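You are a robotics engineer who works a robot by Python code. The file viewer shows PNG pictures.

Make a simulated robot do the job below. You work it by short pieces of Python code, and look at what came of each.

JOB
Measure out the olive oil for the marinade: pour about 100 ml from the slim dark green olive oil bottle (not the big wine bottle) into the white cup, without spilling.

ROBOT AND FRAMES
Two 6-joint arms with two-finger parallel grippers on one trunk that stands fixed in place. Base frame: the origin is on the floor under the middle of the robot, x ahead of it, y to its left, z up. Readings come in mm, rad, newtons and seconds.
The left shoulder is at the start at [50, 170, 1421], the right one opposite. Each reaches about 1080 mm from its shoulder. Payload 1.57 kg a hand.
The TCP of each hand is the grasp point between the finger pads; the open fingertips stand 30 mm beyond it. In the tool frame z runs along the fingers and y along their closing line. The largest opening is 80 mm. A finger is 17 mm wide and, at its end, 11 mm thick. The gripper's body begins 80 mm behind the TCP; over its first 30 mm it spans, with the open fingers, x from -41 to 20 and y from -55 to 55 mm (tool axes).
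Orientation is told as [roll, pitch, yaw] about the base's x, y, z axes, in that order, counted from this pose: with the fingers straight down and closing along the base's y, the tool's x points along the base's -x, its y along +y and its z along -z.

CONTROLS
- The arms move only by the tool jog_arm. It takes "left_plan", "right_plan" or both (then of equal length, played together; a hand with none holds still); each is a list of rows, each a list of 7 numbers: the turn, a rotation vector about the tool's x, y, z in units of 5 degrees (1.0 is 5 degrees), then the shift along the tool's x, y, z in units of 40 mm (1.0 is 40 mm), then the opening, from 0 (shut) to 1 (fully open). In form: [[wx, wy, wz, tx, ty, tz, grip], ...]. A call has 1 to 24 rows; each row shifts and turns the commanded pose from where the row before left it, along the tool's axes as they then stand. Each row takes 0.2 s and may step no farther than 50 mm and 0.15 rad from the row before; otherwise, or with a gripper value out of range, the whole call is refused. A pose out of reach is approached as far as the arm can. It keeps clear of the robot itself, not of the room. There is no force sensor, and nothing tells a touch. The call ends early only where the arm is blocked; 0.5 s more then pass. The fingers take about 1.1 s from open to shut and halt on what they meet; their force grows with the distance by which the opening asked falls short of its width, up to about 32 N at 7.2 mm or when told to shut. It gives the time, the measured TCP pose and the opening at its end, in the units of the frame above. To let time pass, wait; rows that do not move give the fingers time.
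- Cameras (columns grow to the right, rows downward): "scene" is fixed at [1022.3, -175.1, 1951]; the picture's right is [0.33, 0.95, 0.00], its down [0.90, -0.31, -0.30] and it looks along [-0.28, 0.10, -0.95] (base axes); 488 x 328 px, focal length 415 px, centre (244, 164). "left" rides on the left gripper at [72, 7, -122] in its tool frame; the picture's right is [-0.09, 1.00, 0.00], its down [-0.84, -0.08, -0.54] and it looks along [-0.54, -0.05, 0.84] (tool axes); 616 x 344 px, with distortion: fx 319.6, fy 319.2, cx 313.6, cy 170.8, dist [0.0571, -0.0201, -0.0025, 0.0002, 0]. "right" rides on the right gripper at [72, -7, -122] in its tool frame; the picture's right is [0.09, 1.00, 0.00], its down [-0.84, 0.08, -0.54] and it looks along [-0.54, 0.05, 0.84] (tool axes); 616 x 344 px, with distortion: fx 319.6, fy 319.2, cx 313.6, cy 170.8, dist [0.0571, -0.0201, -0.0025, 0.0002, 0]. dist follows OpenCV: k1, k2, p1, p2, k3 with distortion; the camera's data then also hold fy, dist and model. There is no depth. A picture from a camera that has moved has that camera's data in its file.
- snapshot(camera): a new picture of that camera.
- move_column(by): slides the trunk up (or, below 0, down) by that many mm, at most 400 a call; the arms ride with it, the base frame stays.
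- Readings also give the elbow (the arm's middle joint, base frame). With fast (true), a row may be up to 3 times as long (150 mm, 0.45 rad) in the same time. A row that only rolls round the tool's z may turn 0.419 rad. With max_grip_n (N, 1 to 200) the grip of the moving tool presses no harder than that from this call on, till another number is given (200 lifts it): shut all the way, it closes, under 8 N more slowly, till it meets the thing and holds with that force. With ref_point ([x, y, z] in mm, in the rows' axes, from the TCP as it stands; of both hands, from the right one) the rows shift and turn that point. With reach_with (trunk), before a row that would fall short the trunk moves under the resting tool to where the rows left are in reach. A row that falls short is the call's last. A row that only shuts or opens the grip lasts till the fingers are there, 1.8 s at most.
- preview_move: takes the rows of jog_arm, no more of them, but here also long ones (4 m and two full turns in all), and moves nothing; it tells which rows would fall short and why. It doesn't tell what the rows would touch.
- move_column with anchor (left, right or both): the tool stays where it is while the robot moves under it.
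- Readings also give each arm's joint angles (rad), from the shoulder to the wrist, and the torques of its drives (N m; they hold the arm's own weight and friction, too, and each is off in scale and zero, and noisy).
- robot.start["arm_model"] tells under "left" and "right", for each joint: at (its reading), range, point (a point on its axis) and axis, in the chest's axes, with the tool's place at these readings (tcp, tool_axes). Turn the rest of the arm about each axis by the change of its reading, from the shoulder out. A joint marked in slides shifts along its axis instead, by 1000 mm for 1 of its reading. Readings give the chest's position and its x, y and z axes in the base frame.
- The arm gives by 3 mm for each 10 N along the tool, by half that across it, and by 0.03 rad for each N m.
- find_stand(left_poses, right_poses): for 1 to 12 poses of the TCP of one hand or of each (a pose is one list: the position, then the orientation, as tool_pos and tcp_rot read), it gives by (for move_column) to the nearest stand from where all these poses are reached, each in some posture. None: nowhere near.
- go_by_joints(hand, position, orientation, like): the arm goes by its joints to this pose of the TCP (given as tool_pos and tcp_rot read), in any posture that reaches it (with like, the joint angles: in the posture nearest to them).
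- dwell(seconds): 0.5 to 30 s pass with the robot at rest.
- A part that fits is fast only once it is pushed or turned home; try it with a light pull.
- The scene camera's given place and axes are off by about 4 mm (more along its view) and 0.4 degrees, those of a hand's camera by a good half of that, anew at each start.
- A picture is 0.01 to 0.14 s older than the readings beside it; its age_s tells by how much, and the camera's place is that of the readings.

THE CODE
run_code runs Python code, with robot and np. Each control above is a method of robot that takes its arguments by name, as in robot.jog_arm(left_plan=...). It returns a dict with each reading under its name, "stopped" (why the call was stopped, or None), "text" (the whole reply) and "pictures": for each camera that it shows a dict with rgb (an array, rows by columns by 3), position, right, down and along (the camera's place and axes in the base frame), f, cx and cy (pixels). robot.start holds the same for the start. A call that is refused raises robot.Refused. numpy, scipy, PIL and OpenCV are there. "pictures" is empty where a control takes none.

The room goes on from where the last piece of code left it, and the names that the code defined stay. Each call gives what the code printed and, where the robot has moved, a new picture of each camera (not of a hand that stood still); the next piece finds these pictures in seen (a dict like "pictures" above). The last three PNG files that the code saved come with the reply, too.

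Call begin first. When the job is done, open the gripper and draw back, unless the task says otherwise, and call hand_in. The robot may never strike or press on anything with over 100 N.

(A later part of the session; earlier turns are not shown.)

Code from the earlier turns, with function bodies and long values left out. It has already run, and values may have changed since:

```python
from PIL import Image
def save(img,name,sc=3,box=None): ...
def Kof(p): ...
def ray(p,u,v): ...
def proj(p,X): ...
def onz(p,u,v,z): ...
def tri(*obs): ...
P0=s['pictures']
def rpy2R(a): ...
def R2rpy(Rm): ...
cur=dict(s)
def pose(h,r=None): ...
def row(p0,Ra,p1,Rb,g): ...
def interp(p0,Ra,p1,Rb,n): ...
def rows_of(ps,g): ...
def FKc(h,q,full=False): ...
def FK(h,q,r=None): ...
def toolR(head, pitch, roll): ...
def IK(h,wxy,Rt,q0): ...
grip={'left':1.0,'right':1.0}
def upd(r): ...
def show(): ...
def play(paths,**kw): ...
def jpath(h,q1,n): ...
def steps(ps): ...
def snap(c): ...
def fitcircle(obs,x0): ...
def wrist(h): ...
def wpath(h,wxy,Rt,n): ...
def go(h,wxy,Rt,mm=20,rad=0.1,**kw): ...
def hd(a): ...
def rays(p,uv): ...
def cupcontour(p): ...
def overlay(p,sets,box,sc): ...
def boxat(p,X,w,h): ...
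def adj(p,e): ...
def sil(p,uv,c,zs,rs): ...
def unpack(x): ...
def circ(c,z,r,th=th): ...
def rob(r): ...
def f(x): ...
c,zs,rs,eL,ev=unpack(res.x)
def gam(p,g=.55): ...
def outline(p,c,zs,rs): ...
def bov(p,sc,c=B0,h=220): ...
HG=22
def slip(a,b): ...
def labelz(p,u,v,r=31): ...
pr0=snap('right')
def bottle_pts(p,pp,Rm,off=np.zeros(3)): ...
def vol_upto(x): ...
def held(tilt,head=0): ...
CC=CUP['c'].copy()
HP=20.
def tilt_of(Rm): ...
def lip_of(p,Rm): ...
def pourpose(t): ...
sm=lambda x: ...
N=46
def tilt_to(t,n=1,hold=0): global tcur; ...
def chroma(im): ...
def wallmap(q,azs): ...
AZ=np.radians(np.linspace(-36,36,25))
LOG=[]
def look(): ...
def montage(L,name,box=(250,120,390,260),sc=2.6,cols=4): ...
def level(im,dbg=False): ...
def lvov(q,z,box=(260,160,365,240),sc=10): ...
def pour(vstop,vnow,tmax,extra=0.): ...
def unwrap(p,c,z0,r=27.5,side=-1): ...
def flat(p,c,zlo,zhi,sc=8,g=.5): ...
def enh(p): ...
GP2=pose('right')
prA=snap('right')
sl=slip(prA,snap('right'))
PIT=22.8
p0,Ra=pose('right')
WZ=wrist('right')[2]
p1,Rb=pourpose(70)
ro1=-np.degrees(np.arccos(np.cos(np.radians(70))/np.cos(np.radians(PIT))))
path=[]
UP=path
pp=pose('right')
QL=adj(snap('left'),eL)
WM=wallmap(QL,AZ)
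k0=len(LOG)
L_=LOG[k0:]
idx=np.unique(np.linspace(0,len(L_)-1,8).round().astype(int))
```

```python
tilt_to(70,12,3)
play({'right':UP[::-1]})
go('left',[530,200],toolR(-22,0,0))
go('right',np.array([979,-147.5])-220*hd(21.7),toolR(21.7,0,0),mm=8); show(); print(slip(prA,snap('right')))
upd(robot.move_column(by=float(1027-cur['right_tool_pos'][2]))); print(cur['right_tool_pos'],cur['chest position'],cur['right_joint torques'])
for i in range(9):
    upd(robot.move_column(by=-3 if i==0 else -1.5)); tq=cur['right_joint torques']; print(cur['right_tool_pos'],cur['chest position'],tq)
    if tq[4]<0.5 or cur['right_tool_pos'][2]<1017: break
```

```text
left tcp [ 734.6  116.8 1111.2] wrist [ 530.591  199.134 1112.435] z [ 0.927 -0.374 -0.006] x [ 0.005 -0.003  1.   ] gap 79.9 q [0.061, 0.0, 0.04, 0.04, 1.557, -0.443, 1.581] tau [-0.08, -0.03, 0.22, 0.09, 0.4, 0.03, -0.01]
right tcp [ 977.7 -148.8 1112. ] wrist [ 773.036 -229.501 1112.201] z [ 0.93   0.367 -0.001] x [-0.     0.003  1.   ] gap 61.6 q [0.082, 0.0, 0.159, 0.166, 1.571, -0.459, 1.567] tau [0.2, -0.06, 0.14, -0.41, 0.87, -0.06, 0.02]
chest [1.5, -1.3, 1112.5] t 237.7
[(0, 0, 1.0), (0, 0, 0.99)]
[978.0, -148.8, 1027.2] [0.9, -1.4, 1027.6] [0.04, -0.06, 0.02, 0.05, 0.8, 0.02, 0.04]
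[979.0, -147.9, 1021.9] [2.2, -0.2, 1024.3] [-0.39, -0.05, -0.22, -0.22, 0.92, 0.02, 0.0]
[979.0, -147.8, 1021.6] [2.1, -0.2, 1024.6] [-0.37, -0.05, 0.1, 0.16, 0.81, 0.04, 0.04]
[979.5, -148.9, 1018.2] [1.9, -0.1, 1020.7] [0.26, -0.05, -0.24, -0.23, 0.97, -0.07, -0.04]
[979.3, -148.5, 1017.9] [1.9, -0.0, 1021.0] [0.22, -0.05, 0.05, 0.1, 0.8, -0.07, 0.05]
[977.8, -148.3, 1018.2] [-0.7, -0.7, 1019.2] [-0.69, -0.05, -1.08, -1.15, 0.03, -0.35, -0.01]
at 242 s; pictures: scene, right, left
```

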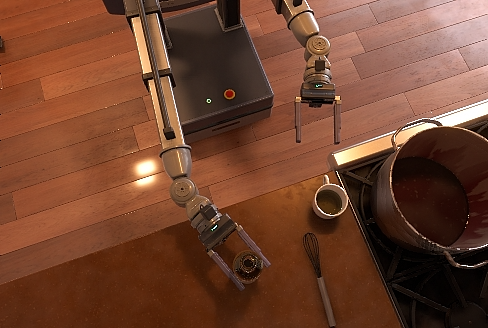

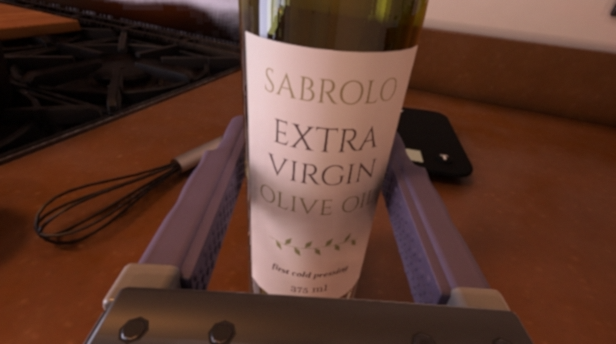

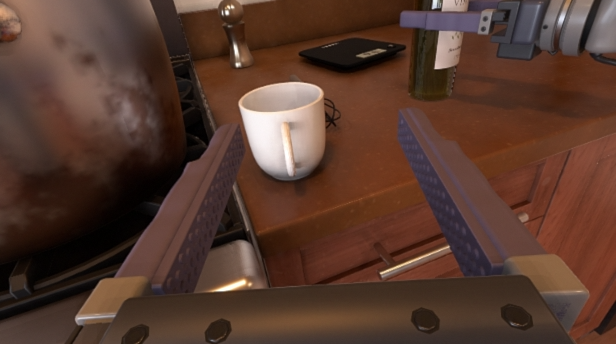

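```python
upd(robot.jog_arm(right_plan=[[0,0,0,0,0,0,1]])); grip['right']=1; upd(robot.dwell(seconds=0.8)); print(cur['right_finger_gap'])
if cur['right_finger_gap']>78:
    upd(robot.jog_arm(right_plan=[[0,0,0,0,0,-.3,1]]*10))
    go('right',[520,-340],toolR(22,0,0))
    upd(robot.move_column(by=200)); go('left',[540,200],toolR(-22,12,0)); upd(robot.dwell(seconds=2)); show()
    bxs=(215,160,375,310)
    Image.fromarray(np.hstack([overlay(gam(P0['scene'],.8),[],bxs,4.8),overlay(gam(snap('scene'),.8),[],bxs,4.8)])).save('a.png')
    save(gam(snap('left'),.8)['rgb'],'b.png',2.4)
```

```text
79.7
left tcp [ 741.1  118.4 1171.2] wrist [ 541.346  198.517 1216.801] z [ 0.908 -0.364 -0.207] x [ 0.192 -0.079  0.978] gap 79.9 q [0.061, 0.0, 0.045, 0.045, 1.112, -0.489, 1.981] tau [0.05, -0.04, 0.03, 0.12, 0.38, 0.42, -0.01]
right tcp [ 725.3 -256.9 1217.6] wrist [ 520.636 -337.601 1217.993] z [ 0.93   0.367 -0.002] x [0.002 0.    1.   ] gap 79.7 q [0.342, 0.0, 0.045, 0.054, 1.569, -0.719, 1.571] tau [-0.05, -0.05, -0.29, 0.06, 0.6, -0.01, 0.0]
chest [1.2, 0.4, 1217.4] t 255.0
at 255 s; pictures: scene, right, left, a.png, b.png
```

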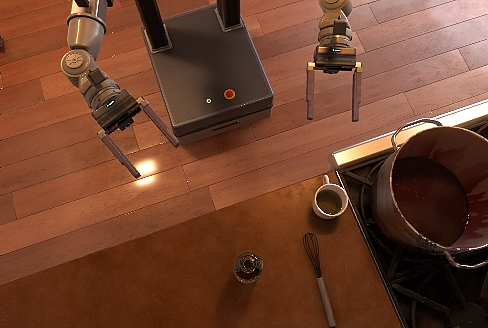

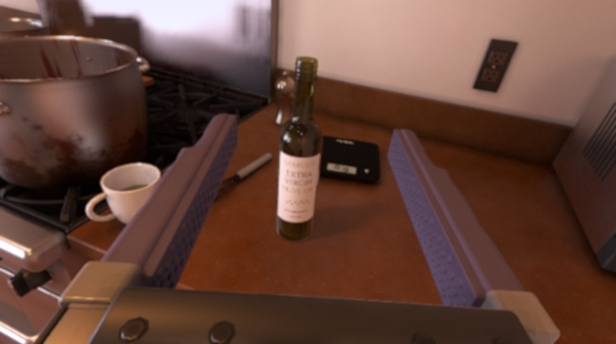

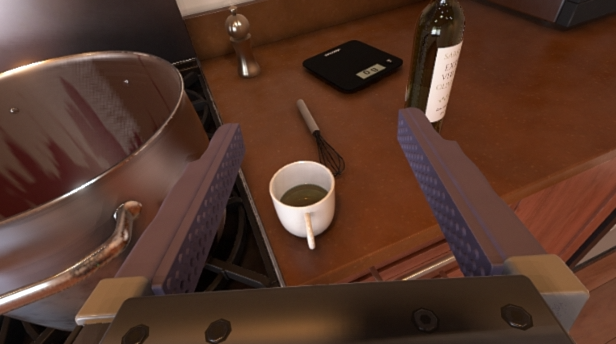

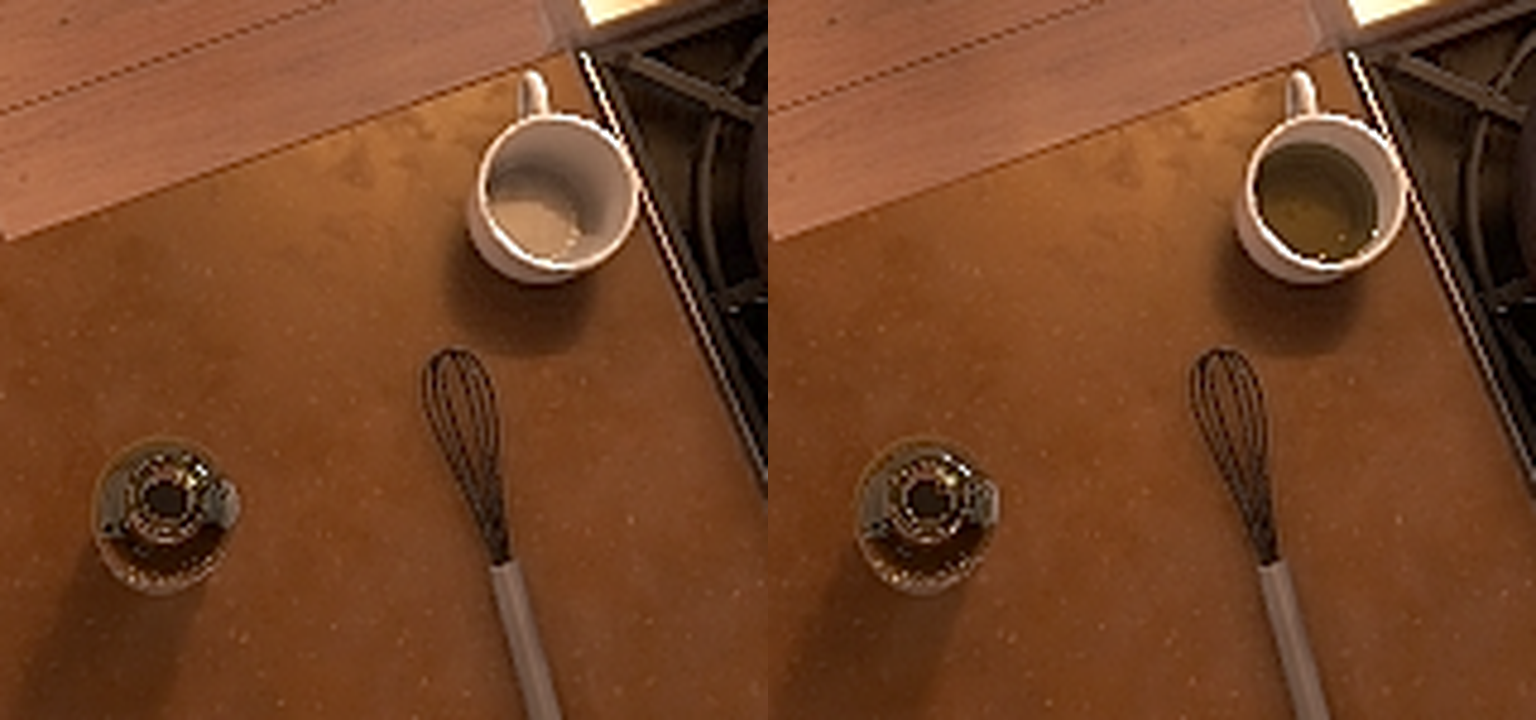

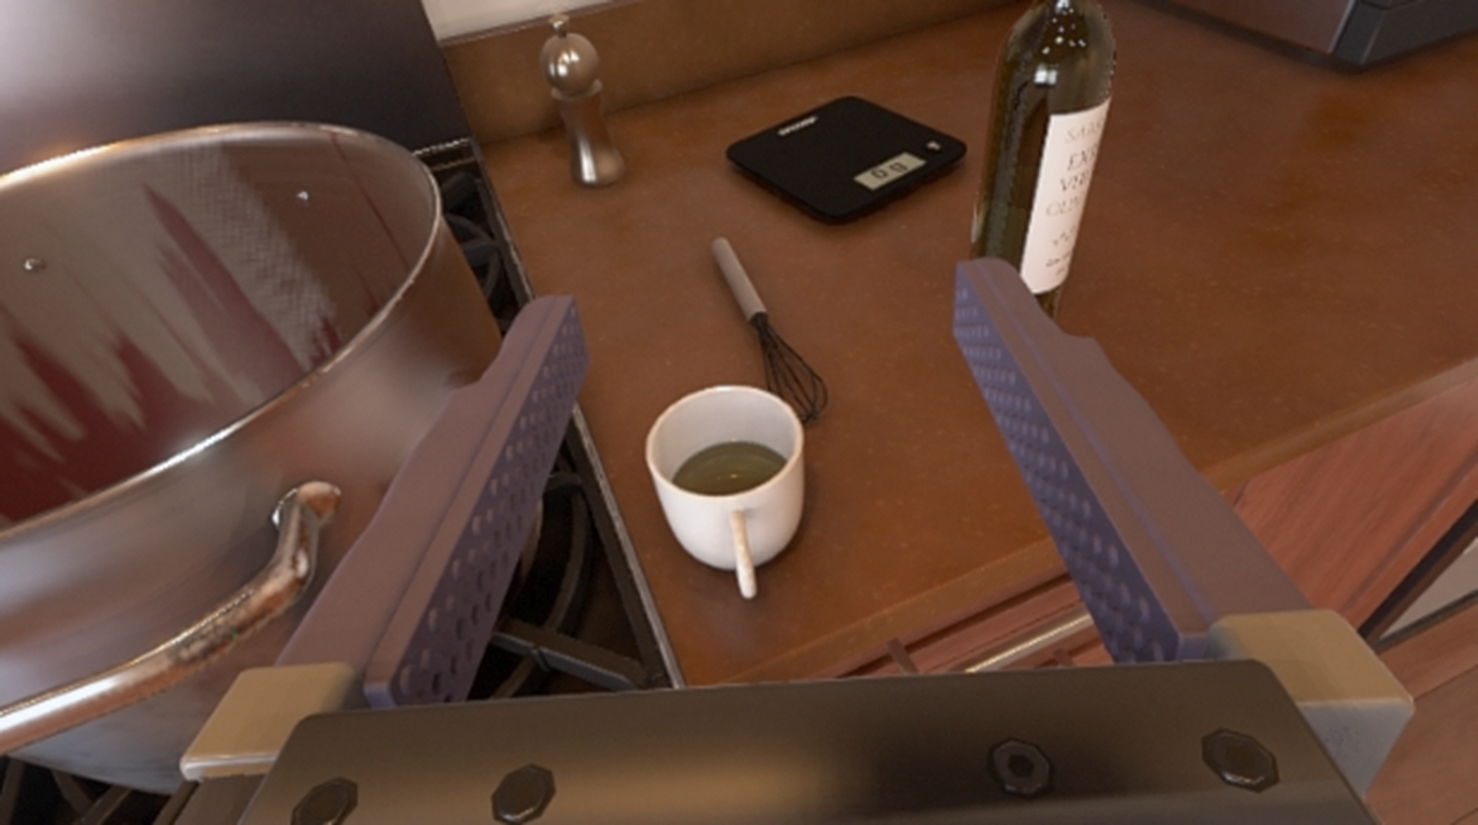

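Request:
hand_in()

```text
Handed in.
```

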